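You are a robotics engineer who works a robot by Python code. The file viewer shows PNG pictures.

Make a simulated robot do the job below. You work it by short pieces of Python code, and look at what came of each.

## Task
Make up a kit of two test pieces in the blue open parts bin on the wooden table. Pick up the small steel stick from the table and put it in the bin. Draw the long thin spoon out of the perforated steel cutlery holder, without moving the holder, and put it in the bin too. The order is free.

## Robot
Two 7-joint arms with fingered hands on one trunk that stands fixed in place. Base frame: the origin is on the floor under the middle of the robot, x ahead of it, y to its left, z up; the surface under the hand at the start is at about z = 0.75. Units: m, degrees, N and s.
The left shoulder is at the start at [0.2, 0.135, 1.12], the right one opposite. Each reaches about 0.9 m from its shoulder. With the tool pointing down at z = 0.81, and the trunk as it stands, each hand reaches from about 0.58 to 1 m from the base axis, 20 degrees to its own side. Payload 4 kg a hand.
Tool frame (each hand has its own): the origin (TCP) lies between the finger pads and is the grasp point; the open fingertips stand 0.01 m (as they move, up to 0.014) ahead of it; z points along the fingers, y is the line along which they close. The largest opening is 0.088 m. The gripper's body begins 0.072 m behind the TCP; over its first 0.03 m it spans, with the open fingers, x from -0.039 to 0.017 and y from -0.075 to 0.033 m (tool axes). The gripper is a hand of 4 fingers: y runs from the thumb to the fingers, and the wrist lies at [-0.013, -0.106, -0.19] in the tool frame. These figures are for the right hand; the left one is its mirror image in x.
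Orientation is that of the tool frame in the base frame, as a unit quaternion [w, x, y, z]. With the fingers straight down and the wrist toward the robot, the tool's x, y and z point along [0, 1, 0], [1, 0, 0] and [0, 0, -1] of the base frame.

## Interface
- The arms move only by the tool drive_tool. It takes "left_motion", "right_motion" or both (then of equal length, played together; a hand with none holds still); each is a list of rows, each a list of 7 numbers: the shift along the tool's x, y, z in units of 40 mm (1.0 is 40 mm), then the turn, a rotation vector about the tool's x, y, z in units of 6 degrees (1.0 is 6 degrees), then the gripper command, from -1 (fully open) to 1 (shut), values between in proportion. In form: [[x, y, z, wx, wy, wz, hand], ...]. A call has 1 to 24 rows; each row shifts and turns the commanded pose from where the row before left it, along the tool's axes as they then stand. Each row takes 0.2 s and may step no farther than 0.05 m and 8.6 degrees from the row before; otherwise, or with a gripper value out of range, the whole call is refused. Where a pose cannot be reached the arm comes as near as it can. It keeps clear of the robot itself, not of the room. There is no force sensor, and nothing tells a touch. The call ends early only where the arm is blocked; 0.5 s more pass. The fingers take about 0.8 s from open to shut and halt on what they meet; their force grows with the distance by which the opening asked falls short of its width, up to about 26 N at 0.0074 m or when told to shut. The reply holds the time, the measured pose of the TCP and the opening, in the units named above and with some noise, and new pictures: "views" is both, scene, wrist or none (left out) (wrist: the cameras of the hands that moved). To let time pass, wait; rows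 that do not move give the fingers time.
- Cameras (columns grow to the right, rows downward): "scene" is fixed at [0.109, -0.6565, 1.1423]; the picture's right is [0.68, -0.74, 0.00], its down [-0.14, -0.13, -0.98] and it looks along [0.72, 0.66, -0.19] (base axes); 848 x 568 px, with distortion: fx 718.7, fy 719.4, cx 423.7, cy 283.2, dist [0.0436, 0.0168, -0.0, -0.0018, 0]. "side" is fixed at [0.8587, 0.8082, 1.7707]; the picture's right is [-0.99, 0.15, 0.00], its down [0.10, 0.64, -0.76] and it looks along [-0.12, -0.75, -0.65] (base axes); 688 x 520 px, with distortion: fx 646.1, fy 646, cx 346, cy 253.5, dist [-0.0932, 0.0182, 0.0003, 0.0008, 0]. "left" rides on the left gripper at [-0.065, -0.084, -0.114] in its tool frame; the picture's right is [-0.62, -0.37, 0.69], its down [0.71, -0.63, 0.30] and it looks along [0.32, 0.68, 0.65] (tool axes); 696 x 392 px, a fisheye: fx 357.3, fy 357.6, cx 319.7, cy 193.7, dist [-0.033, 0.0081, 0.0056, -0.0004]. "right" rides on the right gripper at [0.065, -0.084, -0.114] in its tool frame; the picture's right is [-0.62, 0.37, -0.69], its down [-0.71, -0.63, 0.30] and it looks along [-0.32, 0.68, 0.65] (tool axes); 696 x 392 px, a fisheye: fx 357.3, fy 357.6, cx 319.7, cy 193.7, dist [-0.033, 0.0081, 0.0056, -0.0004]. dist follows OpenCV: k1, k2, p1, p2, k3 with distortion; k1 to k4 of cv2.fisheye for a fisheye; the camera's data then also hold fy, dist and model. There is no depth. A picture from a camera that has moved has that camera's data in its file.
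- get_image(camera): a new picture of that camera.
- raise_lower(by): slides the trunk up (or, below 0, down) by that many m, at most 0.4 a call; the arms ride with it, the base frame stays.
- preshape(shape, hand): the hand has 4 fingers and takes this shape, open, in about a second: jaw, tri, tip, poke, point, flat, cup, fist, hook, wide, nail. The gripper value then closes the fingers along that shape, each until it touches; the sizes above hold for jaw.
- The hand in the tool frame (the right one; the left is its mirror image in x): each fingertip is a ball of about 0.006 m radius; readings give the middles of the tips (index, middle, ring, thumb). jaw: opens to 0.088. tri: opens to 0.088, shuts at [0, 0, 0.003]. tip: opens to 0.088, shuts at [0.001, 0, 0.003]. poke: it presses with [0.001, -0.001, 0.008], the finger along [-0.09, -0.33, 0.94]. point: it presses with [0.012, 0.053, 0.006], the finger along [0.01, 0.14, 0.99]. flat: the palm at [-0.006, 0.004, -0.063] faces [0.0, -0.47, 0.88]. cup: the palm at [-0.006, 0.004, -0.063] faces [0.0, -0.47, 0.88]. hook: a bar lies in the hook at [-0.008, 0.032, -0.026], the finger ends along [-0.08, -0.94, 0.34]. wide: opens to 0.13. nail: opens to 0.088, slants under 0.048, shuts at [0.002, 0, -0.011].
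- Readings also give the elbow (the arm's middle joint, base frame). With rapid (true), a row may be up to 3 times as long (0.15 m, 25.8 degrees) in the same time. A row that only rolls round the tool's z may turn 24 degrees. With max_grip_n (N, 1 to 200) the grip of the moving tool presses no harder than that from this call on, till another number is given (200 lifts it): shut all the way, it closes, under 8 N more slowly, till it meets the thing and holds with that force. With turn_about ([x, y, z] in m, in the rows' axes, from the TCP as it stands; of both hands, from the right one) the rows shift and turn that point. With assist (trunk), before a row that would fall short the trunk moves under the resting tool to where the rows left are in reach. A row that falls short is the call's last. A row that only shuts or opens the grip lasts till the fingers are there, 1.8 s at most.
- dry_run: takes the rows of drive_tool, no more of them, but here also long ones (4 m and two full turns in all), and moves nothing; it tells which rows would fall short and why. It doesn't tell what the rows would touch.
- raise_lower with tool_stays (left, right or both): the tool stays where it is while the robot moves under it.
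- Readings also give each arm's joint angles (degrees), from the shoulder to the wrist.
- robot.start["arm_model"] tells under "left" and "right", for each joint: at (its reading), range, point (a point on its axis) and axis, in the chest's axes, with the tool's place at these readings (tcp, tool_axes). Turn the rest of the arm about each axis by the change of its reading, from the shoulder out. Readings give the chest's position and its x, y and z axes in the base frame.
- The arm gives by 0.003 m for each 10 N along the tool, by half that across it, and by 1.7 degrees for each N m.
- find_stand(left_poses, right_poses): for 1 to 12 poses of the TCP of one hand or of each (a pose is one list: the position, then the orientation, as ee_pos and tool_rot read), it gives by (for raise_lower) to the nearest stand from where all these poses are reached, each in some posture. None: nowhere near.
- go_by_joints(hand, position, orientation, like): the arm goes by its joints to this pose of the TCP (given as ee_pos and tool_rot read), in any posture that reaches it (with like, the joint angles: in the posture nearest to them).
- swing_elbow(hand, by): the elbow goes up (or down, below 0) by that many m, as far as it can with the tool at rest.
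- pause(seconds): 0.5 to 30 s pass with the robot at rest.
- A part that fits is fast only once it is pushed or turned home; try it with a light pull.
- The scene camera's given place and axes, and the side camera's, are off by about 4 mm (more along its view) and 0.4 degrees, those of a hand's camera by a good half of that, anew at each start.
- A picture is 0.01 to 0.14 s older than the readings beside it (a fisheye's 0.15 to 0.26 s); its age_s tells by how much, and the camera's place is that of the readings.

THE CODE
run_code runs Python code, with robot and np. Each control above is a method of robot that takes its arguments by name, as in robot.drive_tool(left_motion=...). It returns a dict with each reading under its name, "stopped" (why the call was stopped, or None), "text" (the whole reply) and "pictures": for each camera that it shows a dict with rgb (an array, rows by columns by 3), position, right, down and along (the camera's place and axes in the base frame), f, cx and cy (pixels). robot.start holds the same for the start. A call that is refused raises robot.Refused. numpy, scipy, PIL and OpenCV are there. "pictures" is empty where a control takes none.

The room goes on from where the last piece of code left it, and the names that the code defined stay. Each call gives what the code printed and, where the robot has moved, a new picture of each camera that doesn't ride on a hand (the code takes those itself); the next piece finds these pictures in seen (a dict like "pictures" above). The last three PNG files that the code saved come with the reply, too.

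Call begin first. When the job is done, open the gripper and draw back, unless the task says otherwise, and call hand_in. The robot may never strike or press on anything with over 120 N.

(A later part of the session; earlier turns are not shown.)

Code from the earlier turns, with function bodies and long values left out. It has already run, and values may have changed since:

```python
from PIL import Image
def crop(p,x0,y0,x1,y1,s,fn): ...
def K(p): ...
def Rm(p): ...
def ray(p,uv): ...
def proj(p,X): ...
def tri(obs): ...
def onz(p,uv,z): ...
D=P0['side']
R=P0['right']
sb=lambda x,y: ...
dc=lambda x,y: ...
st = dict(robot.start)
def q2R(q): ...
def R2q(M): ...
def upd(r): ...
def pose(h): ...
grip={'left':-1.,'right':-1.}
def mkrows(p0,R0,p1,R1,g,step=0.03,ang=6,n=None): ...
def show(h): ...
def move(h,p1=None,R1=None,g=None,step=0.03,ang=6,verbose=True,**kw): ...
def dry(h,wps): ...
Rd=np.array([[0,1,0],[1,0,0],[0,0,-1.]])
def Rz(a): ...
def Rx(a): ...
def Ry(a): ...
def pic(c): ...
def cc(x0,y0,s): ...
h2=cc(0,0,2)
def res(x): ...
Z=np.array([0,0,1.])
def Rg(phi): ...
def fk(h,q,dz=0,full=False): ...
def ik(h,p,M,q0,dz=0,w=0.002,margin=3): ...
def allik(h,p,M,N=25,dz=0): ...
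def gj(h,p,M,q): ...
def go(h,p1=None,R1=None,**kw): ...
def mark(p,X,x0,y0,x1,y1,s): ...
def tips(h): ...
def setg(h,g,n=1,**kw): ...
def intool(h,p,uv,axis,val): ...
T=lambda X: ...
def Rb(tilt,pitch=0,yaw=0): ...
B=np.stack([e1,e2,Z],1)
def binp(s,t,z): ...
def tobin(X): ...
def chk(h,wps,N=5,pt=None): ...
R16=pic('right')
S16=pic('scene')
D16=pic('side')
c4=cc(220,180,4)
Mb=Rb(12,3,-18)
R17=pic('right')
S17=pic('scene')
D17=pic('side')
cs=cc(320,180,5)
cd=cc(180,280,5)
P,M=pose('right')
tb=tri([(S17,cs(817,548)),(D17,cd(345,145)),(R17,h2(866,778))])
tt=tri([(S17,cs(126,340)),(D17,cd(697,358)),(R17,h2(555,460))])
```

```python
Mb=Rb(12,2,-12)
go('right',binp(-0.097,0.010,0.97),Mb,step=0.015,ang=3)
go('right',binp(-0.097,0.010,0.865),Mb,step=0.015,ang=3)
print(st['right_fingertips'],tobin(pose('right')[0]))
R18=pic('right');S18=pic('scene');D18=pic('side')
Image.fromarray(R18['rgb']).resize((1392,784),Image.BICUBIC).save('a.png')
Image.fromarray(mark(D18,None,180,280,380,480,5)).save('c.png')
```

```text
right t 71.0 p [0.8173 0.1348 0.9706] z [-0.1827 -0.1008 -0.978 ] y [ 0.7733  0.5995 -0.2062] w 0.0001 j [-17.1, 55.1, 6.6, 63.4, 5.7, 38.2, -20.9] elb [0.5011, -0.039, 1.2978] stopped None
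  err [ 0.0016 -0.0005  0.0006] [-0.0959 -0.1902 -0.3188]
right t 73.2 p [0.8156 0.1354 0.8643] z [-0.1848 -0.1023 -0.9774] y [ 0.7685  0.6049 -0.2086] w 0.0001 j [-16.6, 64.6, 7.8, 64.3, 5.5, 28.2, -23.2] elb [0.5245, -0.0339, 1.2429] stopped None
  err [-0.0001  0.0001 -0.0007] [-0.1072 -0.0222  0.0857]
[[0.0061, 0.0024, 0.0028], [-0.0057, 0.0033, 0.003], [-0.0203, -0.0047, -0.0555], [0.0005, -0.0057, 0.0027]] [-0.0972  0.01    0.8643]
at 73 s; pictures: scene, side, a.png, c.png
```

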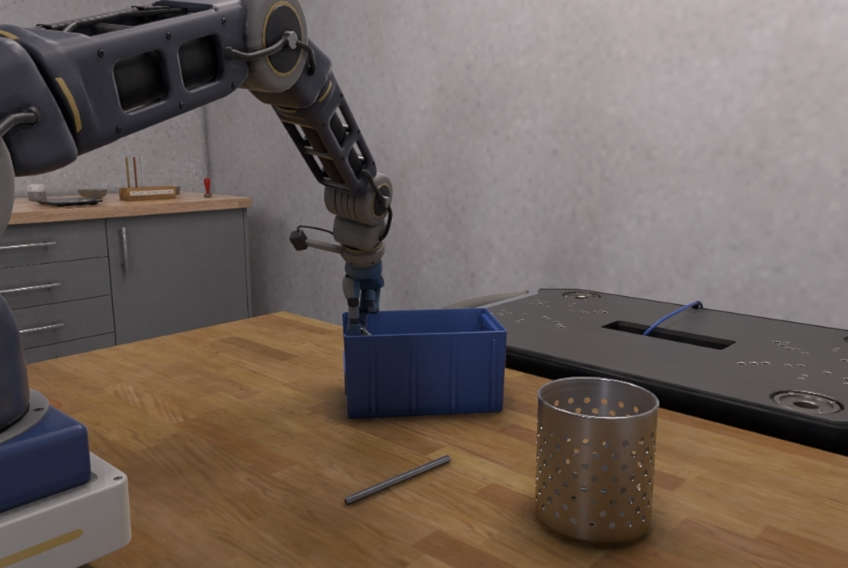

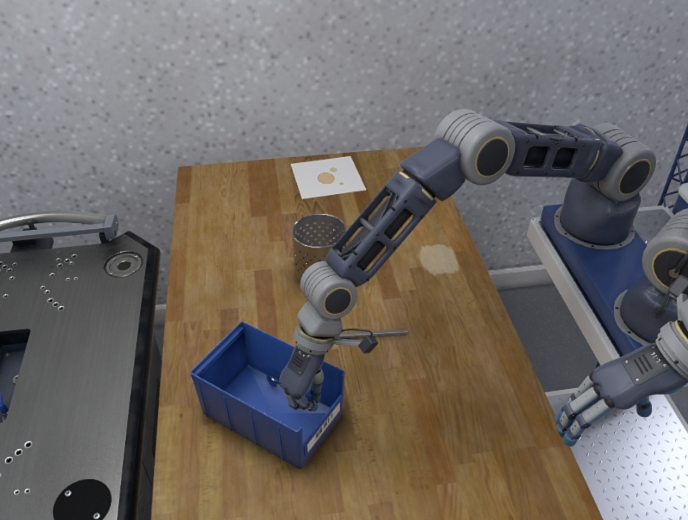

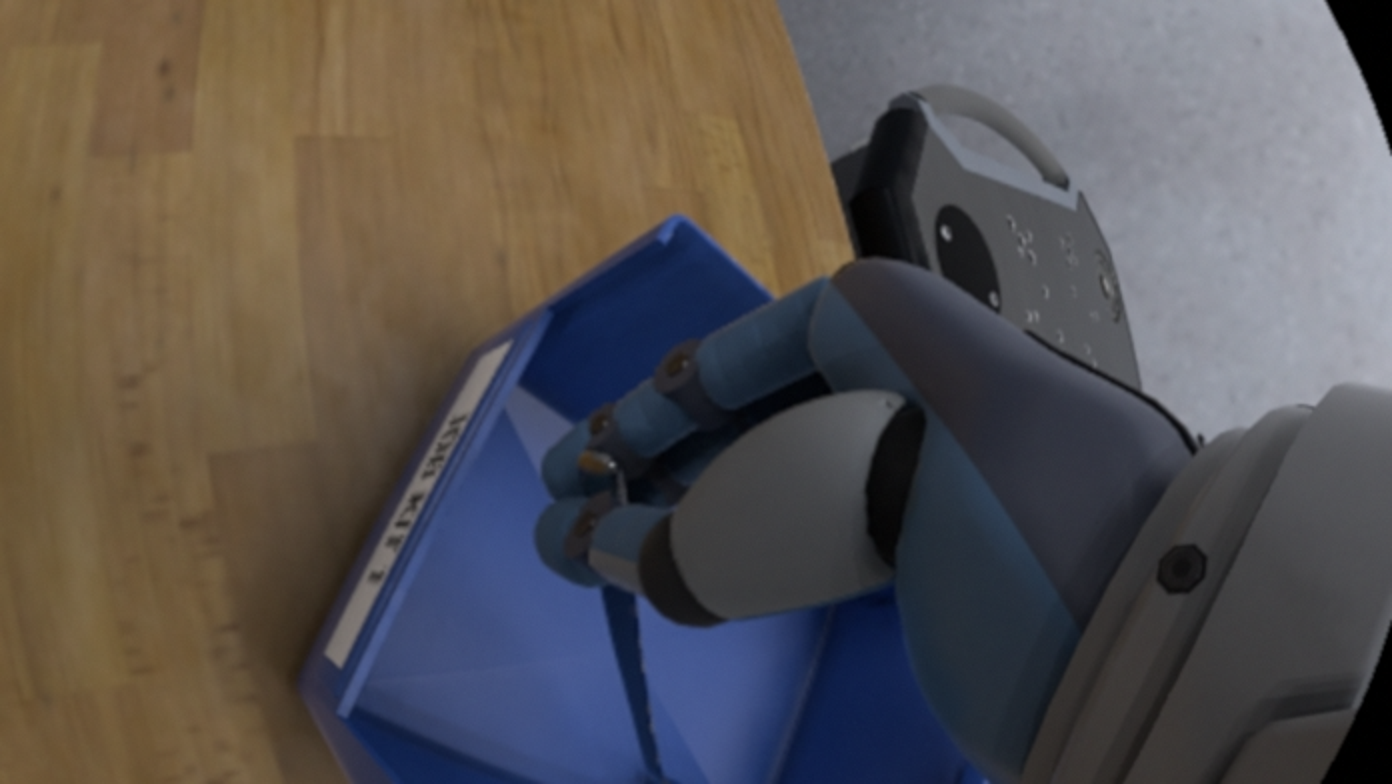

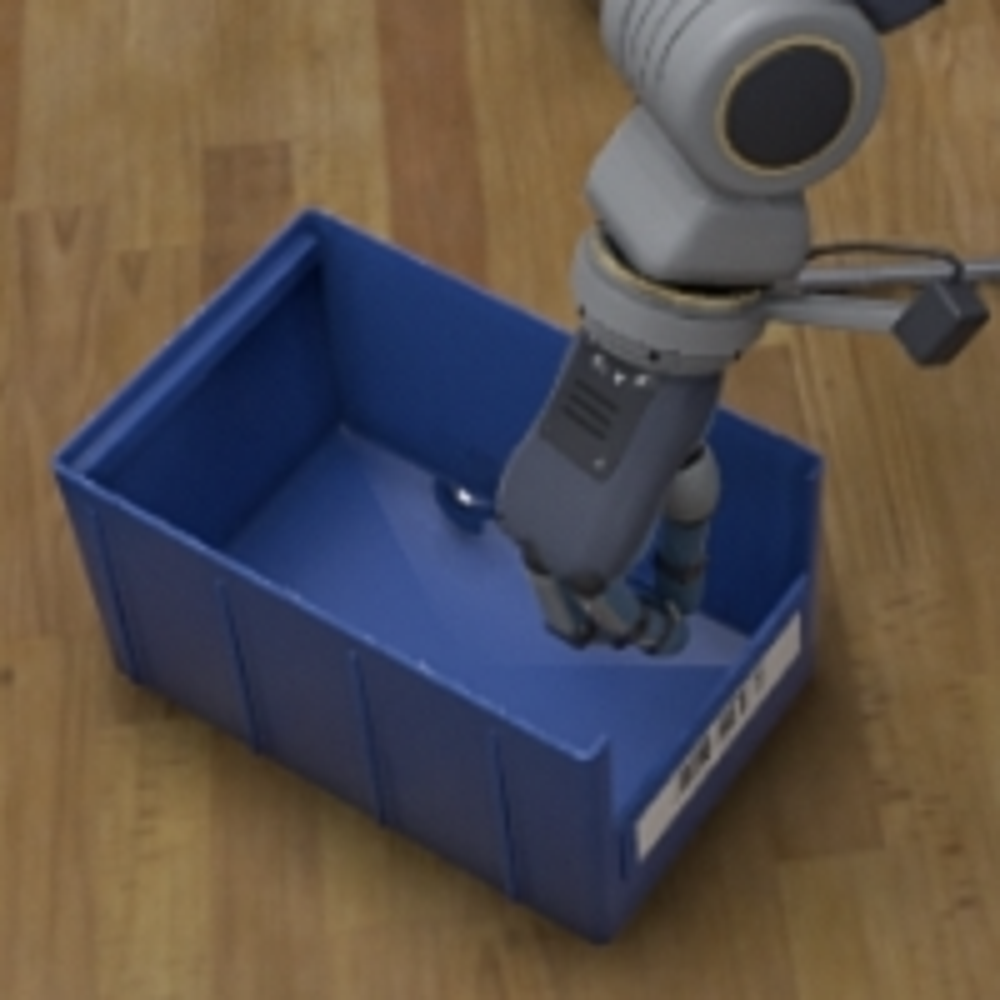

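```python
print('bowl tip',tobin(onz(D18,cd(438,480),0.765)))
print('front wall inner',tobin(onz(R18,h2(552,312),.82)),tobin(onz(R18,h2(349,715),.82)),tobin(tri([(R18,h2(678,216)),(R17,h2(476,303))])[0]))
go('right',binp(-0.080,0.010,0.845),Mb,step=0.008,ang=3)
go('right',binp(-0.080,0.010,0.805),Mb,step=0.008,ang=3)
print(st['right_fingertips'],tobin(pose('right')[0]))
R19=pic('right');S19=pic('scene');D19=pic('side')
Image.fromarray(R19['rgb']).resize((1392,784),Image.BICUBIC).save('a.png')
Image.fromarray(mark(D19,None,180,280,380,480,5)).save('c.png')
```

```text
bowl tip [ 0.056  -0.0605  0.765 ]
front wall inner [-0.1159  0.0677  0.82  ] [-0.1155 -0.0579  0.82  ] [-0.1139  0.0868  0.8661]
right t 74.5 p [0.8274 0.1227 0.8447] z [-0.1848 -0.1023 -0.9774] y [ 0.7685  0.6049 -0.2086] w 0.0001 j [-15.0, 68.3, 8.5, 60.2, 5.2, 28.9, -24.9] elb [0.5344, -0.0418, 1.2207] stopped None
  err [-0.0013 -0.0016 -0.0003] [-0.1072 -0.0222  0.0857]
right t 76.0 p [0.831  0.125  0.8051] z [-0.1893 -0.0979 -0.977 ] y [ 0.7679  0.6053 -0.2094] w 0.0001 j [-14.9, 73.6, 9.0, 56.5, 5.1, 27.6, -25.7] elb [0.5442, -0.0375, 1.1895] stopped None
  err [0.0023 0.0007 0.0001] [0.1451 0.2348 0.049 ]
[[0.0072, 0.0052, 0.0027], [-0.0082, 0.0039, 0.0034], [-0.0204, -0.0023, -0.0553], [-0.0002, -0.005, 0.0021]] [-0.0787  0.012   0.8051]
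at 76 s; pictures: scene, side, a.png, c.png
```

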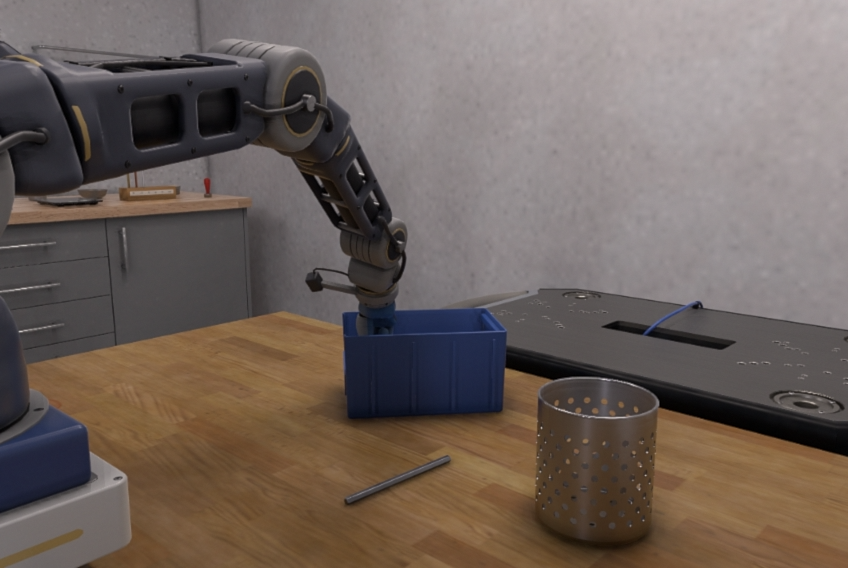

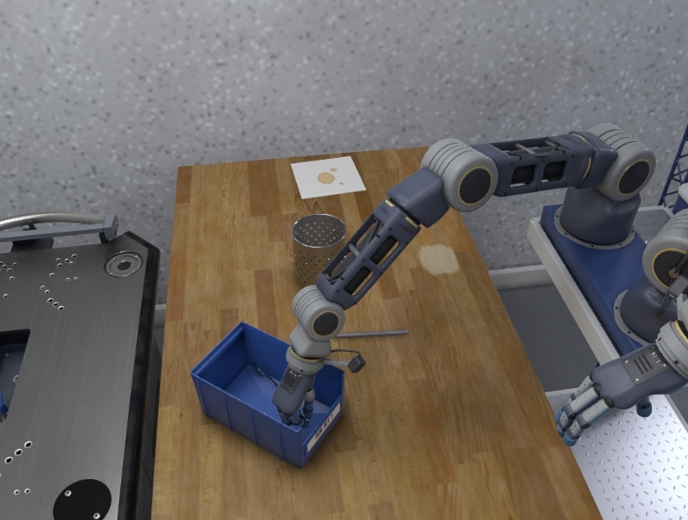

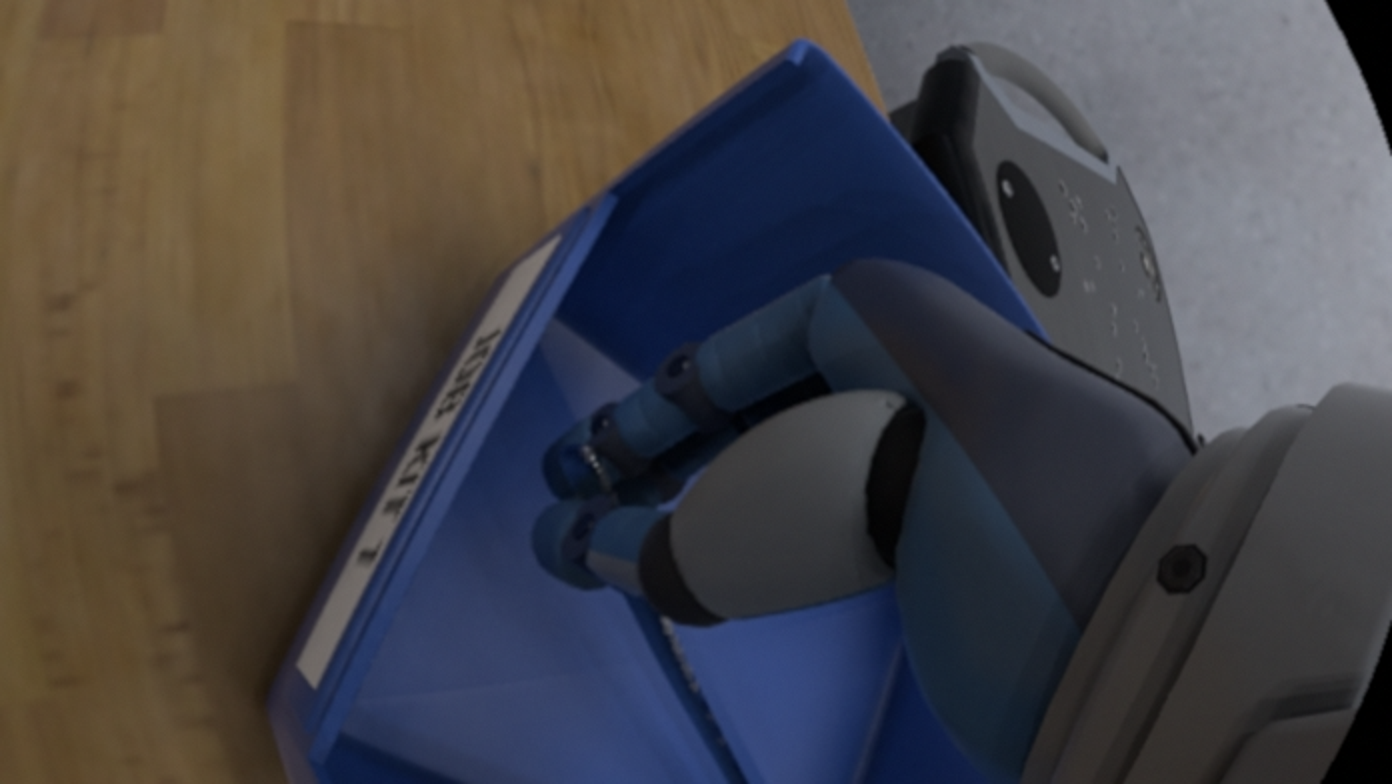

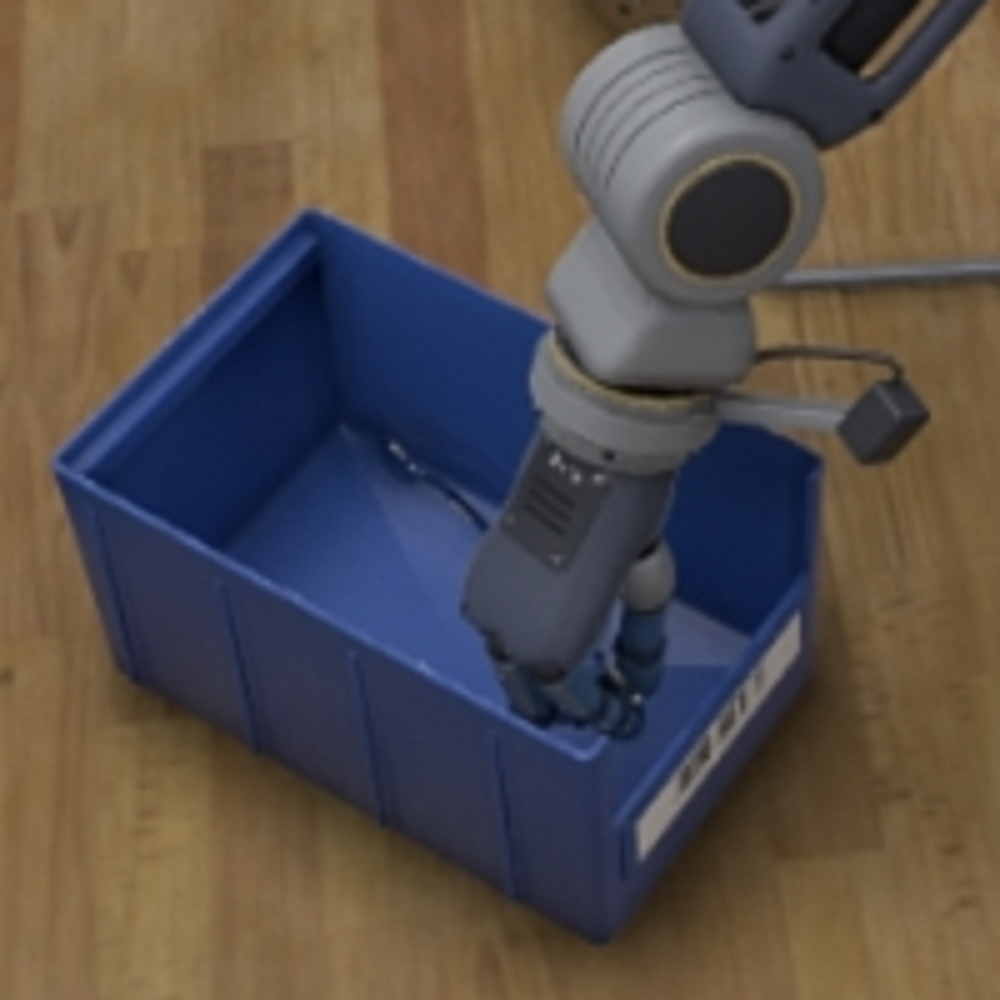

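```python
print('bowl tip',tobin(onz(D19,cd(368,430),0.768)))
go('right',binp(-0.083,0.007,0.775),Mb,step=0.006,ang=3)
print(st['right_fingertips'],tobin(pose('right')[0]))
R20=pic('right');D20=pic('side')
setg('right',0.8);setg('right',0.55)
upd(robot.pause(seconds=0.7))
R21=pic('right');D21=pic('side')
Image.fromarray(np.vstack([mark(R20,None,100,130,500,392,2),mark(R21,None,100,130,500,392,2)])).save('a.png')
Image.fromarray(np.hstack([mark(D20,None,180,280,380,480,4),mark(D21,None,180,280,380,480,4)])).save('c.png')
```

```text
bowl tip [ 0.0934 -0.0644  0.768 ]
right t 77.7 p [0.8238 0.1244 0.7752] z [-0.1779 -0.097  -0.9793] y [ 0.77    0.6059 -0.1999] w 0.0001 j [-14.9, 76.0, 9.3, 57.4, 5.0, 23.8, -26.2] elb [0.5436, -0.038, 1.1737] stopped None
  err [-0.0007  0.0005  0.0002] [ 0.2023 -0.4271  0.0772]
[[0.007, 0.0034, 0.003], [-0.0072, 0.0016, 0.0019], [-0.0204, -0.0023, -0.0553], [-0.0002, -0.0003, 0.0]] [-0.0838  0.0069  0.7752]
w 0.0075 [[0.007, 0.0115, 0.004], [-0.0065, 0.0106, 0.0028], [-0.0207, -0.0065, -0.0467], [0.0, -0.011, 0.0031]] None
w 0.0184 [[0.0065, 0.0156, 0.0038], [-0.007, 0.0149, 0.0031], [-0.0207, -0.0065, -0.0467], [0.0, -0.0171, 0.0027]] None
at 80 s; pictures: scene, side, a.png, c.png
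```

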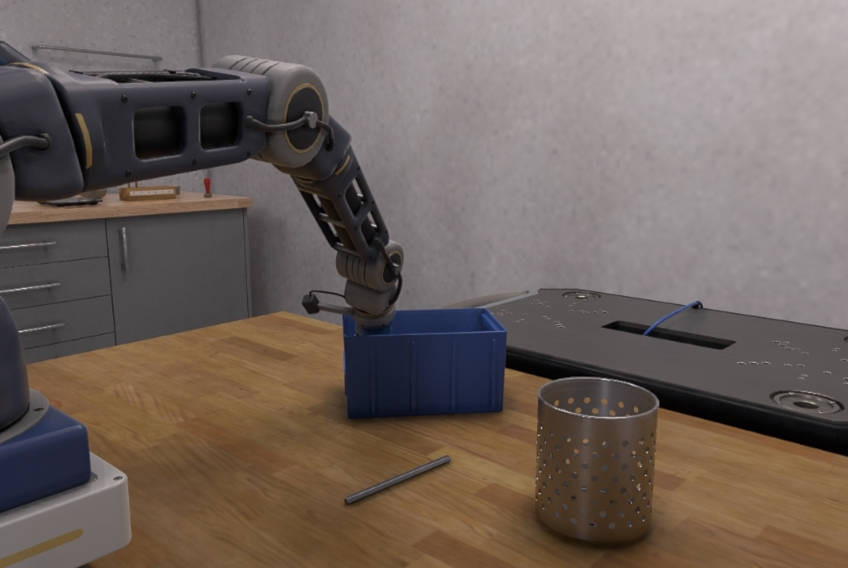

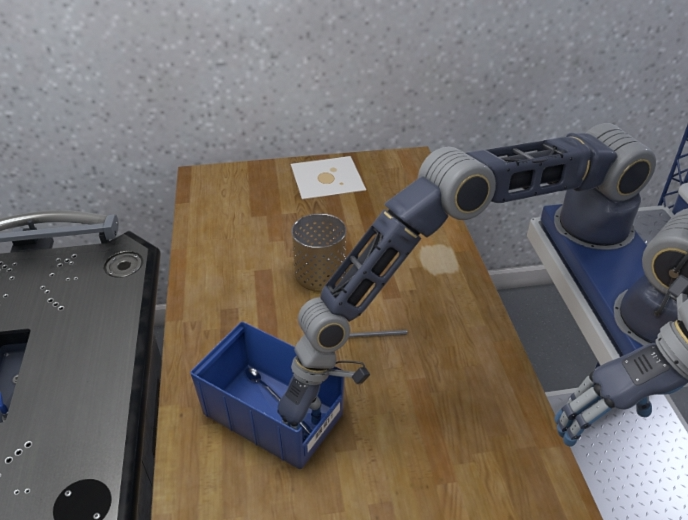

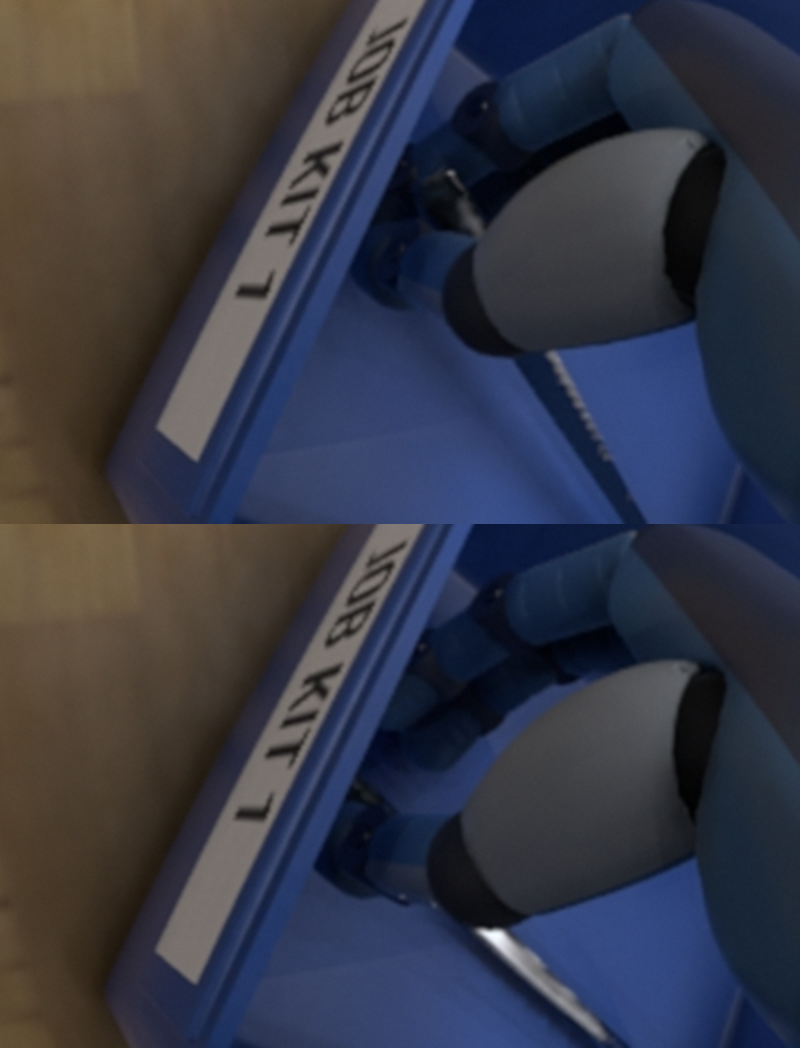

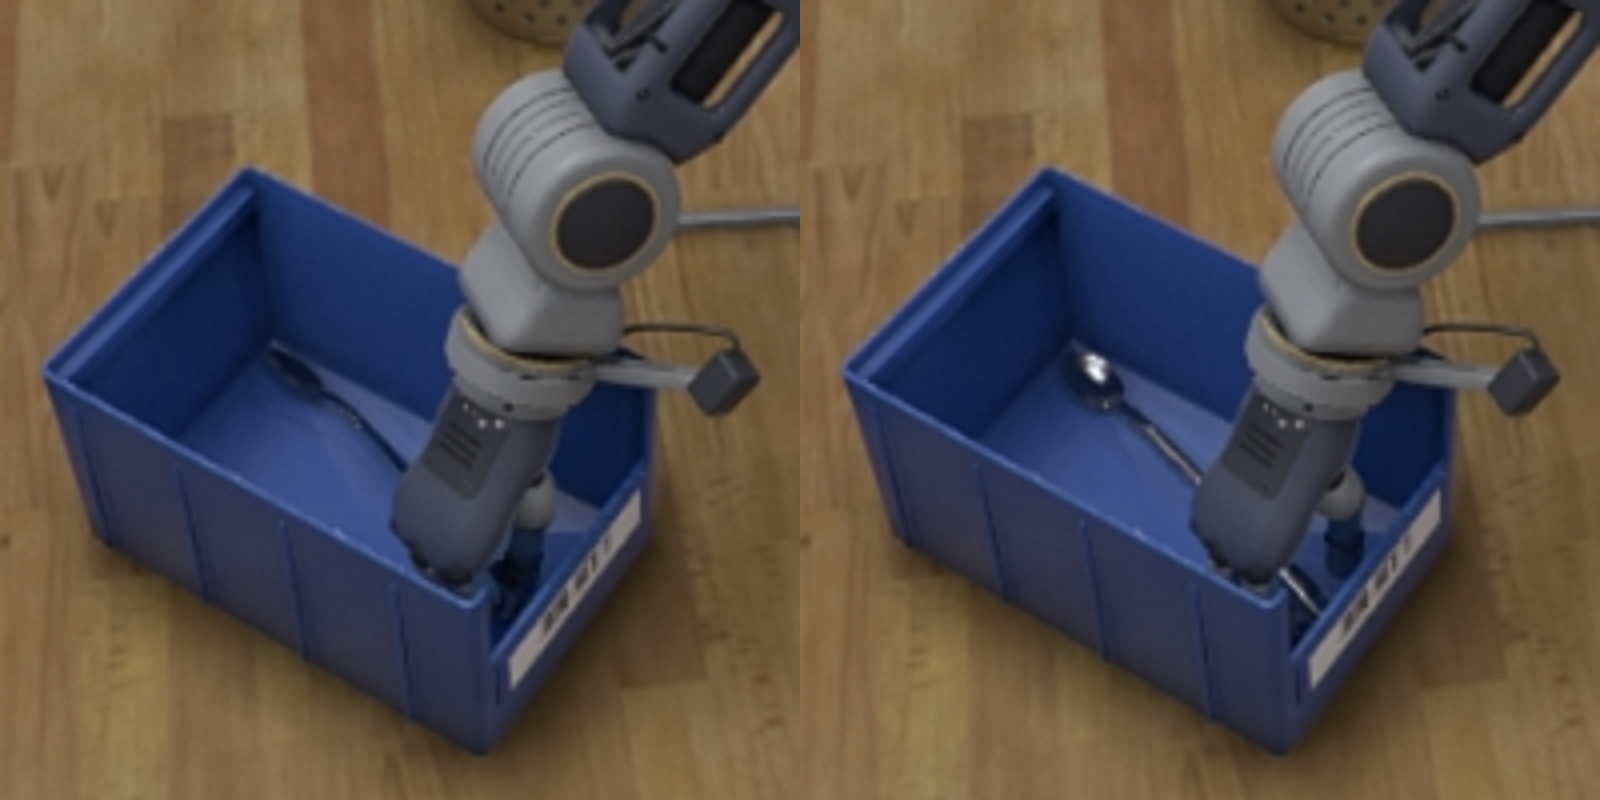

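```python
P,M=pose('right')
go('right',P+0.19*Z,M,step=0.02)
R22=pic('right');Image.fromarray(R22['rgb']).resize((1392,784),Image.BICUBIC).save('a.png')
Ms=Rz(85)@Rd
chk('right',[(np.array([0.671,-0.101,0.95]),Ms),(np.array([0.671,-0.101,0.757]),Ms)],4)
```

```text
right t 82.8 p [0.8242 0.1225 0.9656] z [-0.1788 -0.0988 -0.9789] y [ 0.7698  0.6056 -0.2017] w 0.0185 j [-14.9, 56.0, 8.5, 62.8, 4.7, 38.1, -22.3] elb [0.5087, -0.0472, 1.2925] stopped None
  err [ 0.0005 -0.0017  0.0008] [-0.1025  0.05    0.0068]
[0.786 0.067 0.962]  [ -0.  50.  21.  80.   5.  31. -42.] 0.001
[0.748 0.011 0.958]  [ 16.  49.  34.  91.   4.  29. -60.] 0.001
[ 0.709 -0.045  0.954]  [ 31.  50.  44.  99.   3.  32. -77.] 0.001
[ 0.671 -0.101  0.95 ]  [ 43.  52.  50. 103.  -0.  39. -92.] 0.0
[ 0.671 -0.101  0.902]  [ 42.  57.  47. 103.  -2.  34. -93.] 0.0
[ 0.671 -0.101  0.853]  [ 40.  63.  44. 102.  -4.  30. -95.] 0.0
[ 0.671 -0.101  0.805]  [ 39.  69.  42. 100.  -6.  27. -97.] 0.0
[ 0.671 -0.101  0.757]  [ 37.  75.  40.  96.  -7.  25. -99.] 0.0
every row is in reach
right fingertips at the last pose, as now bent (base frame): [[0.664, -0.083, 0.753], [0.678, -0.086, 0.754], [0.69, -0.108, 0.804], [0.668, -0.117, 0.754]]
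at 83 s; pictures: scene, side, a.png
```

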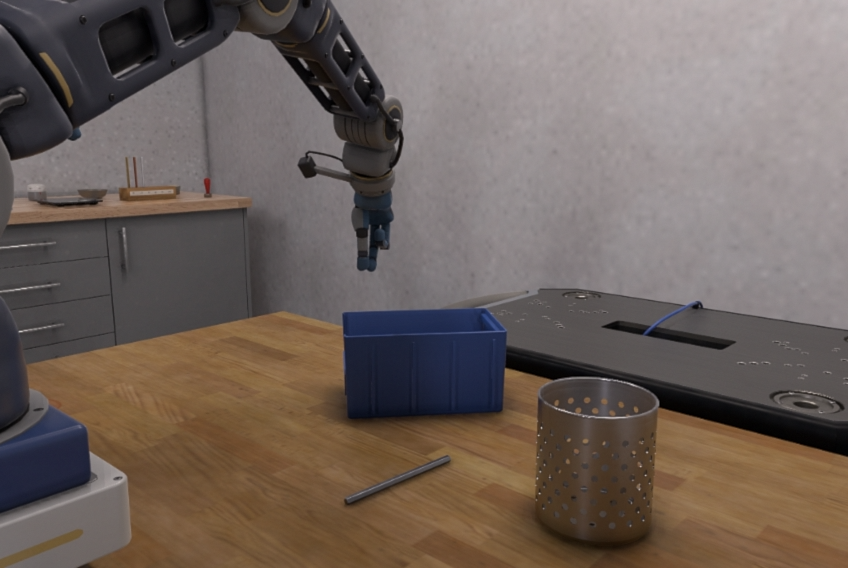

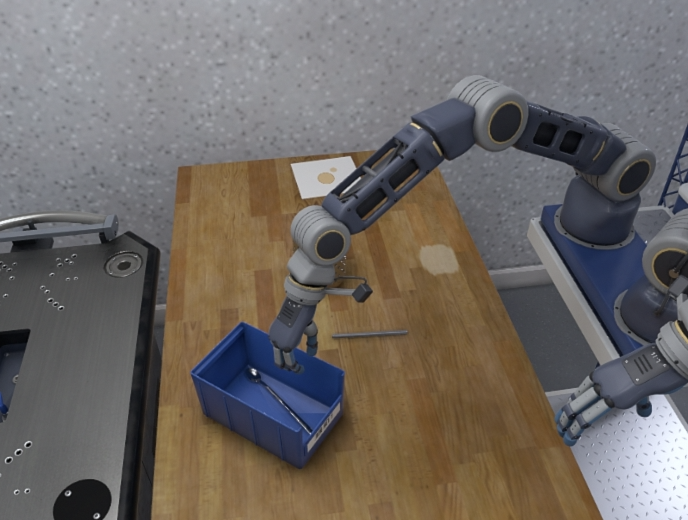

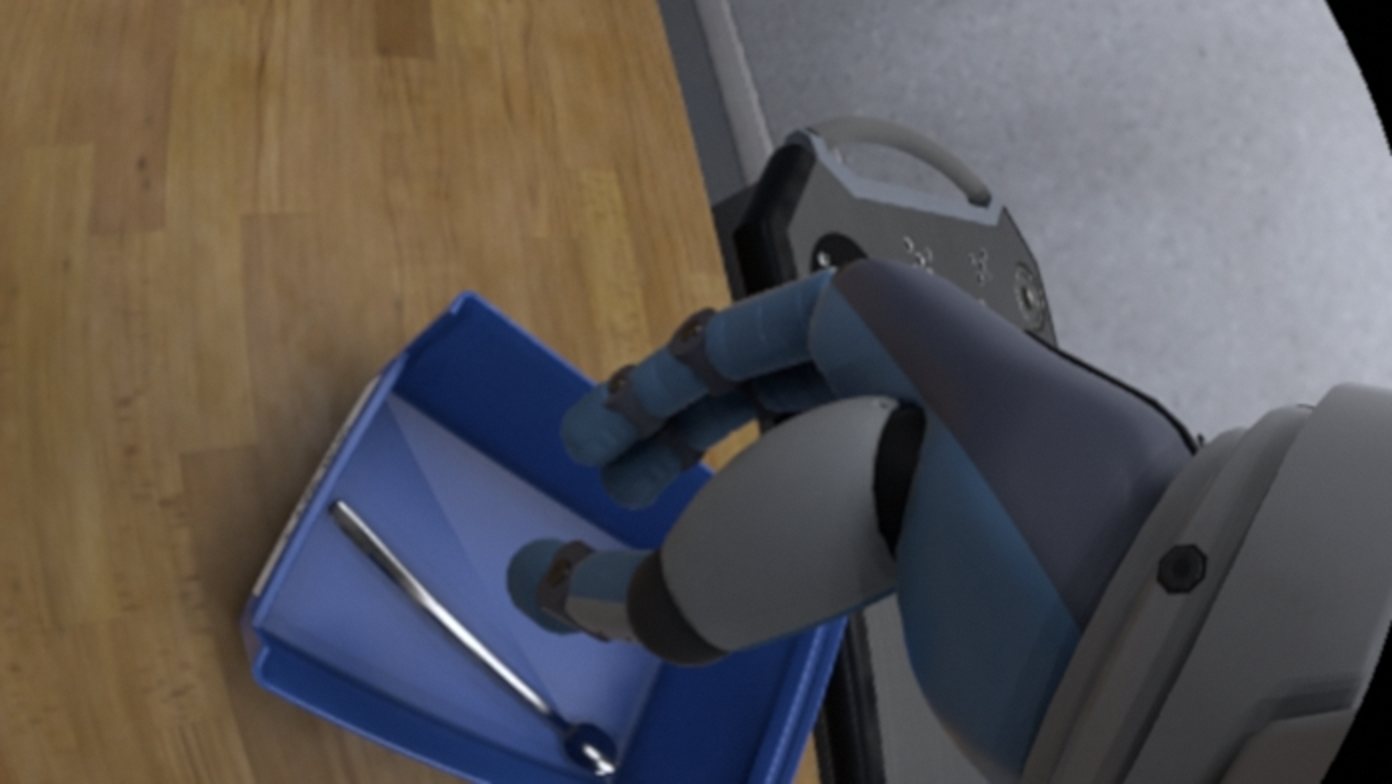

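```python
go('right',[0.671,-0.101,0.95],Ms,step=0.03,ang=5)
r=upd(robot.preshape(shape='nail',hand='right'));grip['right']=-1;print(r['right_fingertips'],r['right_grip_width'])
R23=pic('right')
setg('right',0.5)
go('right',[0.671,-0.101,0.83],Ms,step=0.02,ang=5)
print(st['right_fingertips'])
R24=pic('right');S24=pic('scene')
Image.fromarray(R23['rgb']).resize((1392,784),Image.BICUBIC).save('a.png')
Image.fromarray(R24['rgb']).resize((1392,784),Image.BICUBIC).save('b.png')
Image.fromarray(mark(S24,None,320,350,500,520,6)).save('c.png')
```

```text
right t 85.3 p [ 0.6705 -0.0996  0.9516] z [-0.0041 -0.0018 -1.    ] y [ 0.0899  0.9959 -0.0022] w 0.0185 j [42.9, 50.8, 49.3, 104.2, 1.5, 38.2, -92.2] elb [0.434, -0.3141, 1.3282] stopped None
  err [-0.0005  0.0014  0.0016] [-0.1045  0.234  -0.1583]
[[0.0012, 0.0489, 0.0017], [-0.0089, -0.0035, -0.0383], [-0.0207, -0.0065, -0.0467], [0.0003, -0.0492, 0.0016]] 0.0763
w 0.0229 [[0.0024, 0.0173, -0.0107], [-0.0073, -0.0033, -0.04], [-0.0208, -0.0063, -0.046], [0.0018, -0.0181, -0.0118]] None
right t 90.3 p [ 0.6719 -0.101   0.8269] z [-0.0003 -0.006  -1.    ] y [ 0.0839  0.9965 -0.006 ] w 0.0233 j [38.9, 65.7, 42.5, 101.1, -4.2, 28.4, -96.9] elb [0.4783, -0.3309, 1.2423] stopped None
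  err [ 0.0009  0.     -0.0031] [-0.3435  0.015   0.1852]
[[0.0024, 0.0173, -0.0107], [-0.0072, -0.0035, -0.0394], [-0.0208, -0.0063, -0.046], [0.0018, -0.0181, -0.0118]]
at 90 s; pictures: scene, side, a.png, b.png, c.png
```

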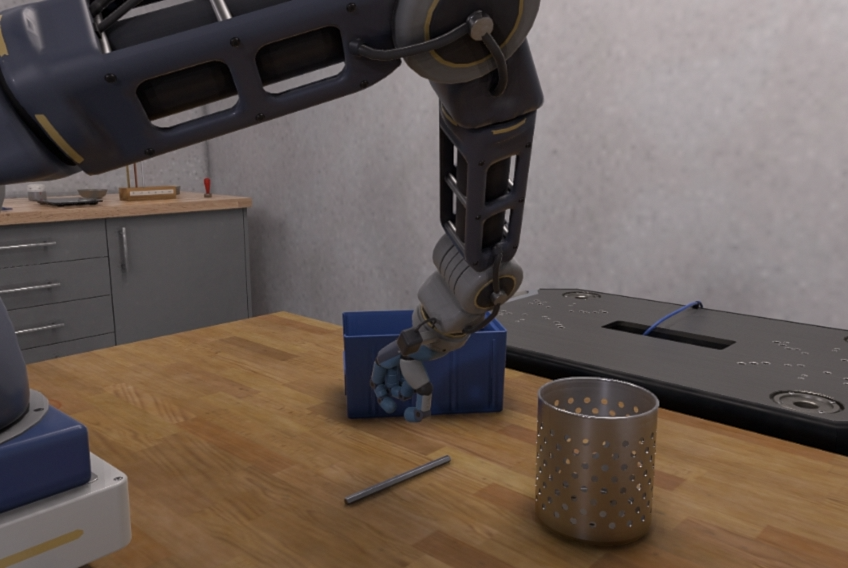

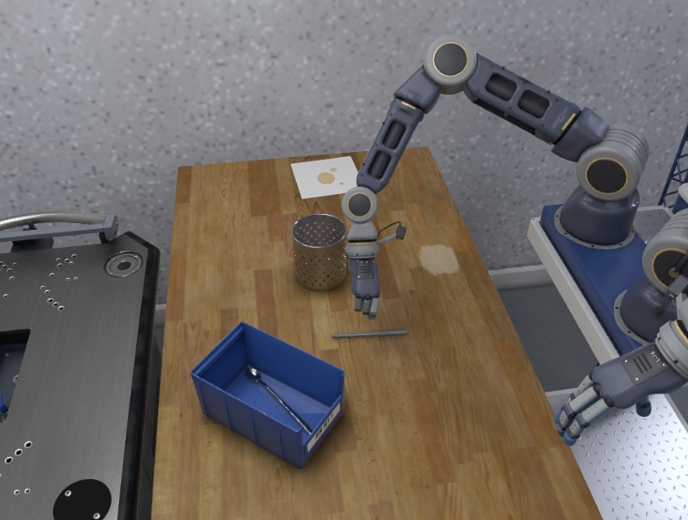

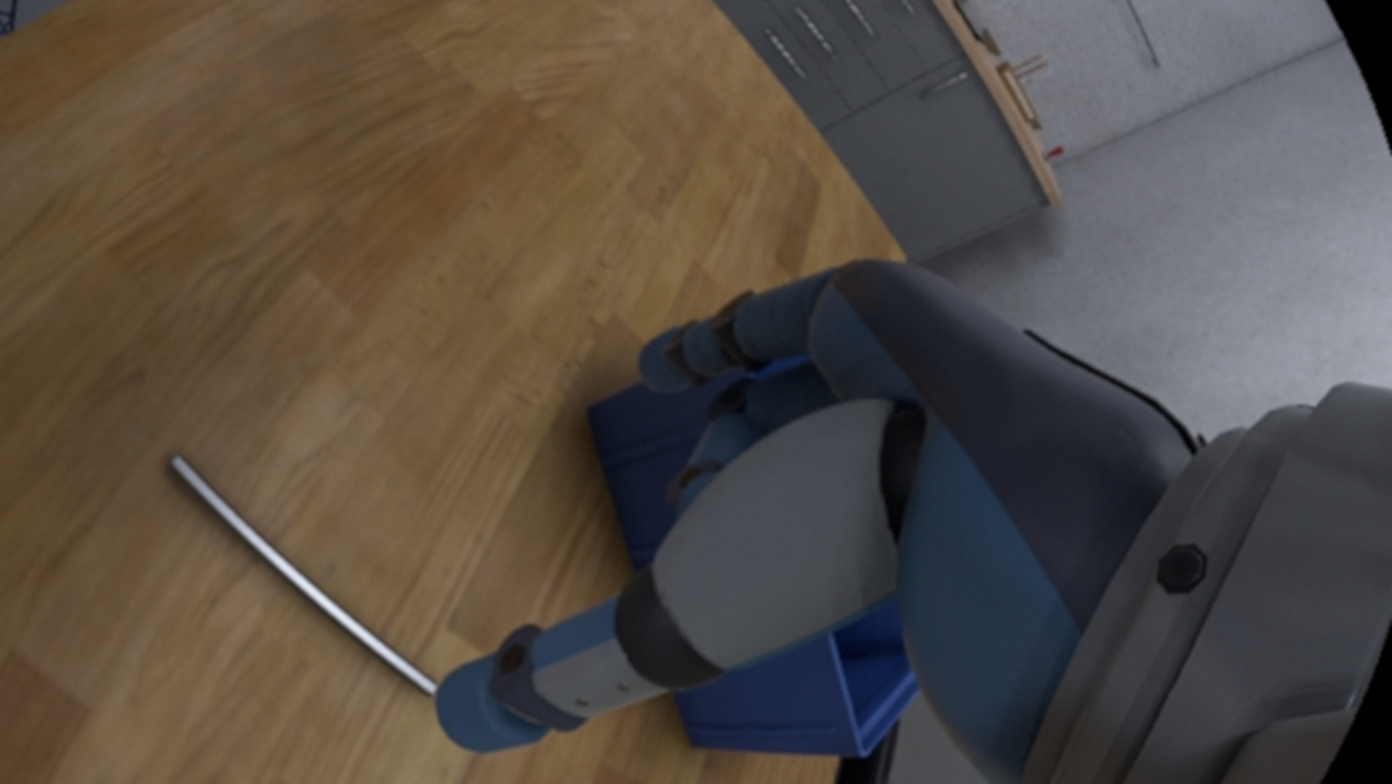

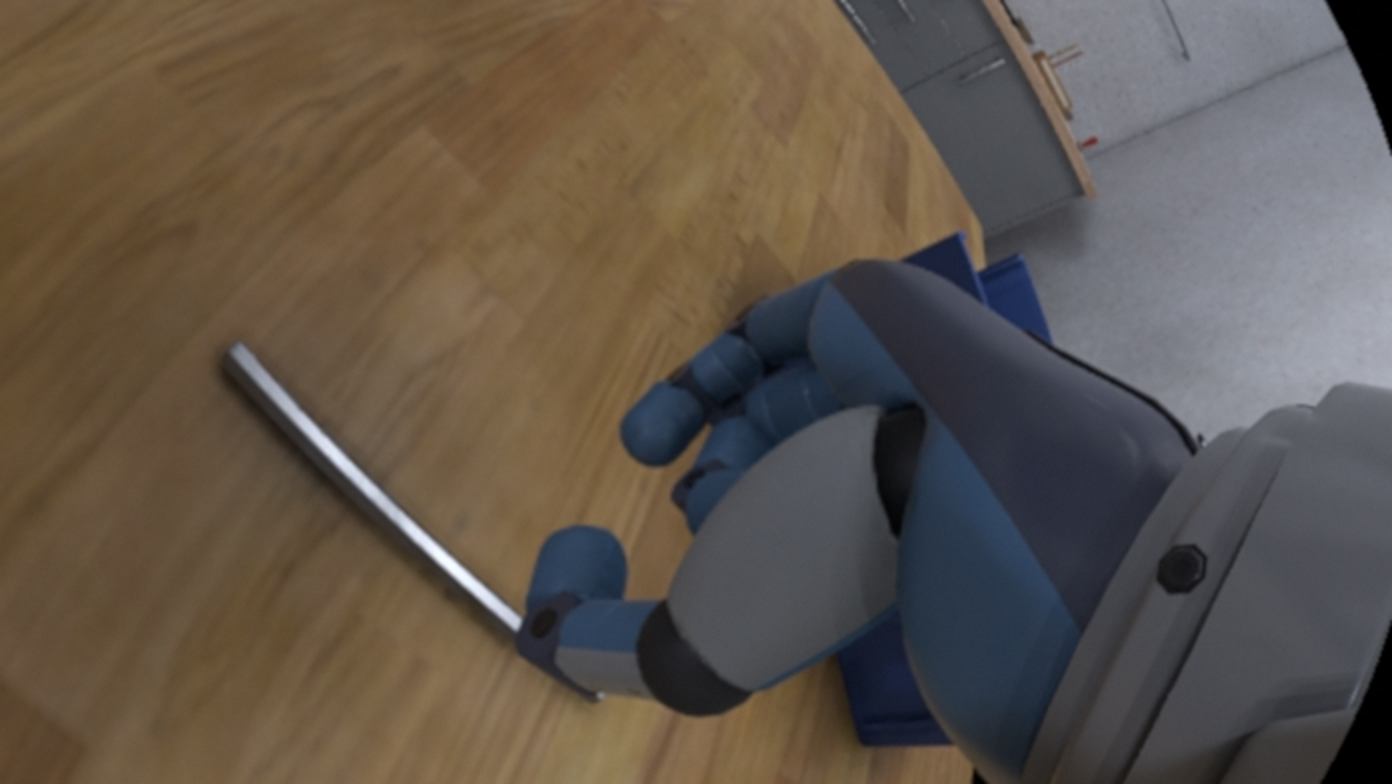

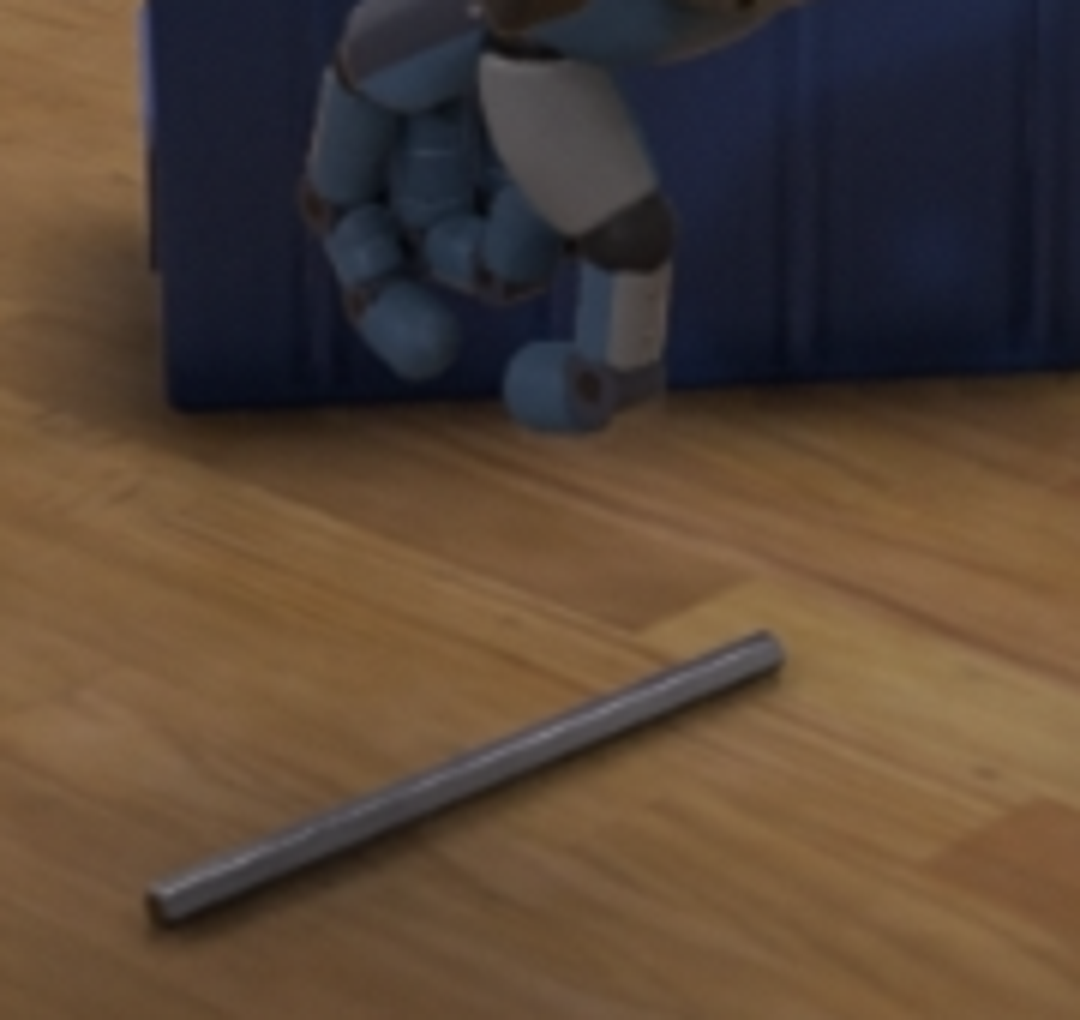

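```python
cs=cc(320,350,6)
P,M=pose('right')
near=tri([(R23,h2(173,460)),(R24,h2(231,352)),(R,(10,139))]);print('near (hand cam)',near)
print('near 2',tri([(R23,h2(173,460)),(R24,h2(231,352))]))
for z in (0.754,0.758):
    print(z,'near',onz(R23,h2(173,460),z),onz(R24,h2(231,352),z),'scene',onz(S24,cs(160,908),z),'side',onz(D,dc(912,608),z))
    print(z,'far ',onz(R23,h2(436,692),z),onz(R24,h2(599,698),z),'scene',onz(S24,cs(778,650),z),'side',onz(D,dc(610,625),z))
tp=tips('right');print(tp)
print('index via scene+hand',tri([(S24,cs(418,342)),(R24,h2(654,433))]),'thumb',tri([(S24,cs(540,385)),(R24,h2(583,560))]))
print(proj(S24,tp[[0,3]]),cs(418,342),cs(540,385))
D24=pic('side')
Image.fromarray(mark(D24,tp[[0,3]],320,280,420,350,10)).save('a.png')
Image.fromarray(mark(R24,tp[[0,3]],220,170,380,370,5)).save('b.png')
```

```text
near (hand cam) (array([ 0.5887, -0.1046,  0.7788]), array([0.001 , 0.0026, 0.0023]))
near 2 (array([ 0.5874, -0.0994,  0.7606]), array([0.0005, 0.0005]))
0.754 near [ 0.5867 -0.0977  0.754 ] [ 0.5874 -0.0963  0.754 ] scene [ 0.5944 -0.0934  0.754 ] side [ 0.5835 -0.0996  0.754 ]
0.754 far  [ 0.7471 -0.1105  0.754 ] [ 0.7462 -0.1097  0.754 ] scene [ 0.755  -0.1056  0.754 ] side [ 0.7441 -0.1126  0.754 ]
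0.758 near [ 0.5869 -0.0987  0.758 ] [ 0.5877 -0.0981  0.758 ] scene [ 0.5894 -0.0992  0.758 ] side [ 0.5846 -0.096   0.758 ]
0.758 far  [ 0.7452 -0.1114  0.758 ] [ 0.7431 -0.1112  0.758 ] scene [ 0.7483 -0.1113  0.758 ] side [ 0.7446 -0.1089  0.758 ]
[[ 0.671  -0.0835  0.8375]
 [ 0.6788 -0.1049  0.8663]
 [ 0.6921 -0.1087  0.8729]
 [ 0.6686 -0.1188  0.8388]]
index via scene+hand (array([ 0.6671, -0.0873,  0.8418]), array([0.0007, 0.0007])) thumb (array([ 0.6633, -0.123 ,  0.8432]), array([0.0011, 0.0011]))
[[388.7748 408.2098]
 [409.1042 415.2534]] (389.25, 406.5833333333333) (409.5833333333333, 413.75)
at 90 s; pictures: a.png, b.png
```

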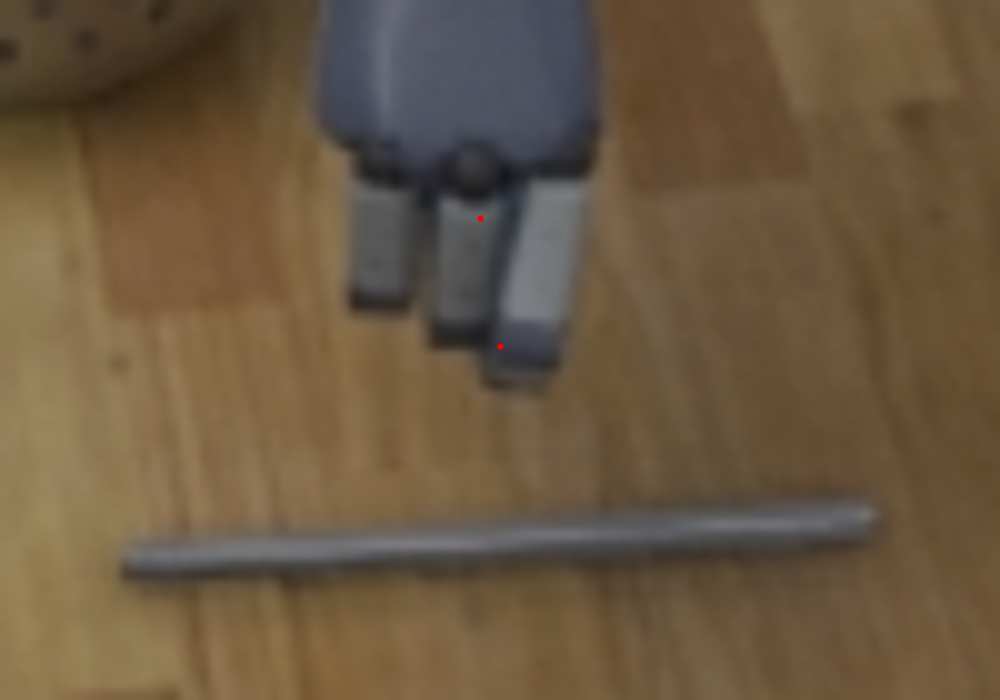

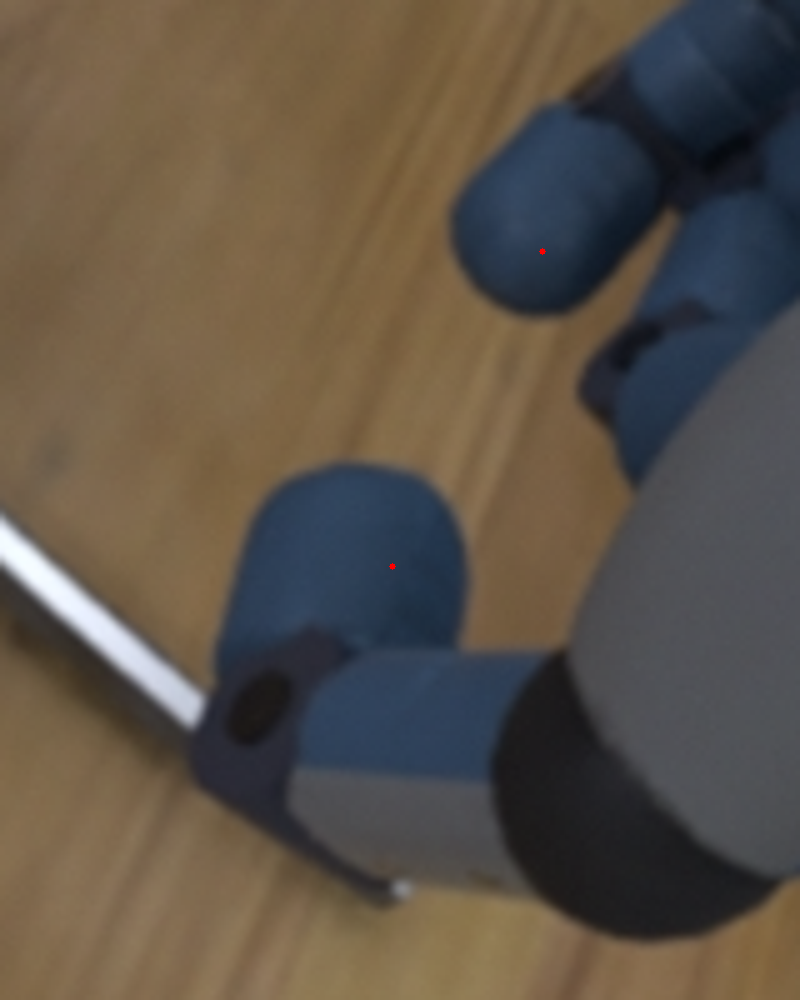

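```python
setg('right',0.57)
Ms=Rz(85.4)@Rd
go('right',[0.672,-0.1015,0.775],Ms,step=0.012)
go('right',[0.672,-0.1015,0.757],Ms,step=0.006)
tp=tips('right');print(tp[[0,3]])
R25=pic('right');S25=pic('scene');D25=pic('side')
Image.fromarray(mark(D25,None,320,290,420,360,10)).save('a.png')
Image.fromarray(mark(R25,None,120,100,420,370,3)).save('b.png')
Image.fromarray(mark(S25,None,330,420,470,520,8)).save('c.png')
```

```text
w 0.019 [[0.0021, 0.0138, -0.011], [-0.0072, -0.0022, -0.0409], [-0.0213, -0.0059, -0.0474], [0.0019, -0.0152, -0.0124]] None
right t 92.5 p [ 0.6712 -0.1018  0.7761] z [ 0.0001  0.002  -1.    ] y [0.0819 0.9966 0.002 ] w 0.0186 j [38.0, 72.7, 40.6, 97.7, -6.2, 26.1, -99.1] elb [0.4916, -0.3322, 1.2025] stopped None
  err [-0.0008 -0.0003  0.0011] [ 0.1145 -0.0046 -0.1003]
right t 93.7 p [ 0.6721 -0.1021  0.7569] z [ 0.  0. -1.] y [0.0819 0.9966 0.    ] w 0.0186 j [37.5, 75.3, 39.9, 96.2, -7.0, 25.3, -99.8] elb [0.4977, -0.3344, 1.1835] stopped None
  err [ 0.0001 -0.0006 -0.0001] [ 0.      0.     -0.1003]
[[ 0.6718 -0.0862  0.7665]
 [ 0.669  -0.1172  0.7681]]
at 94 s; pictures: scene, side, a.png, b.png, c.png
```

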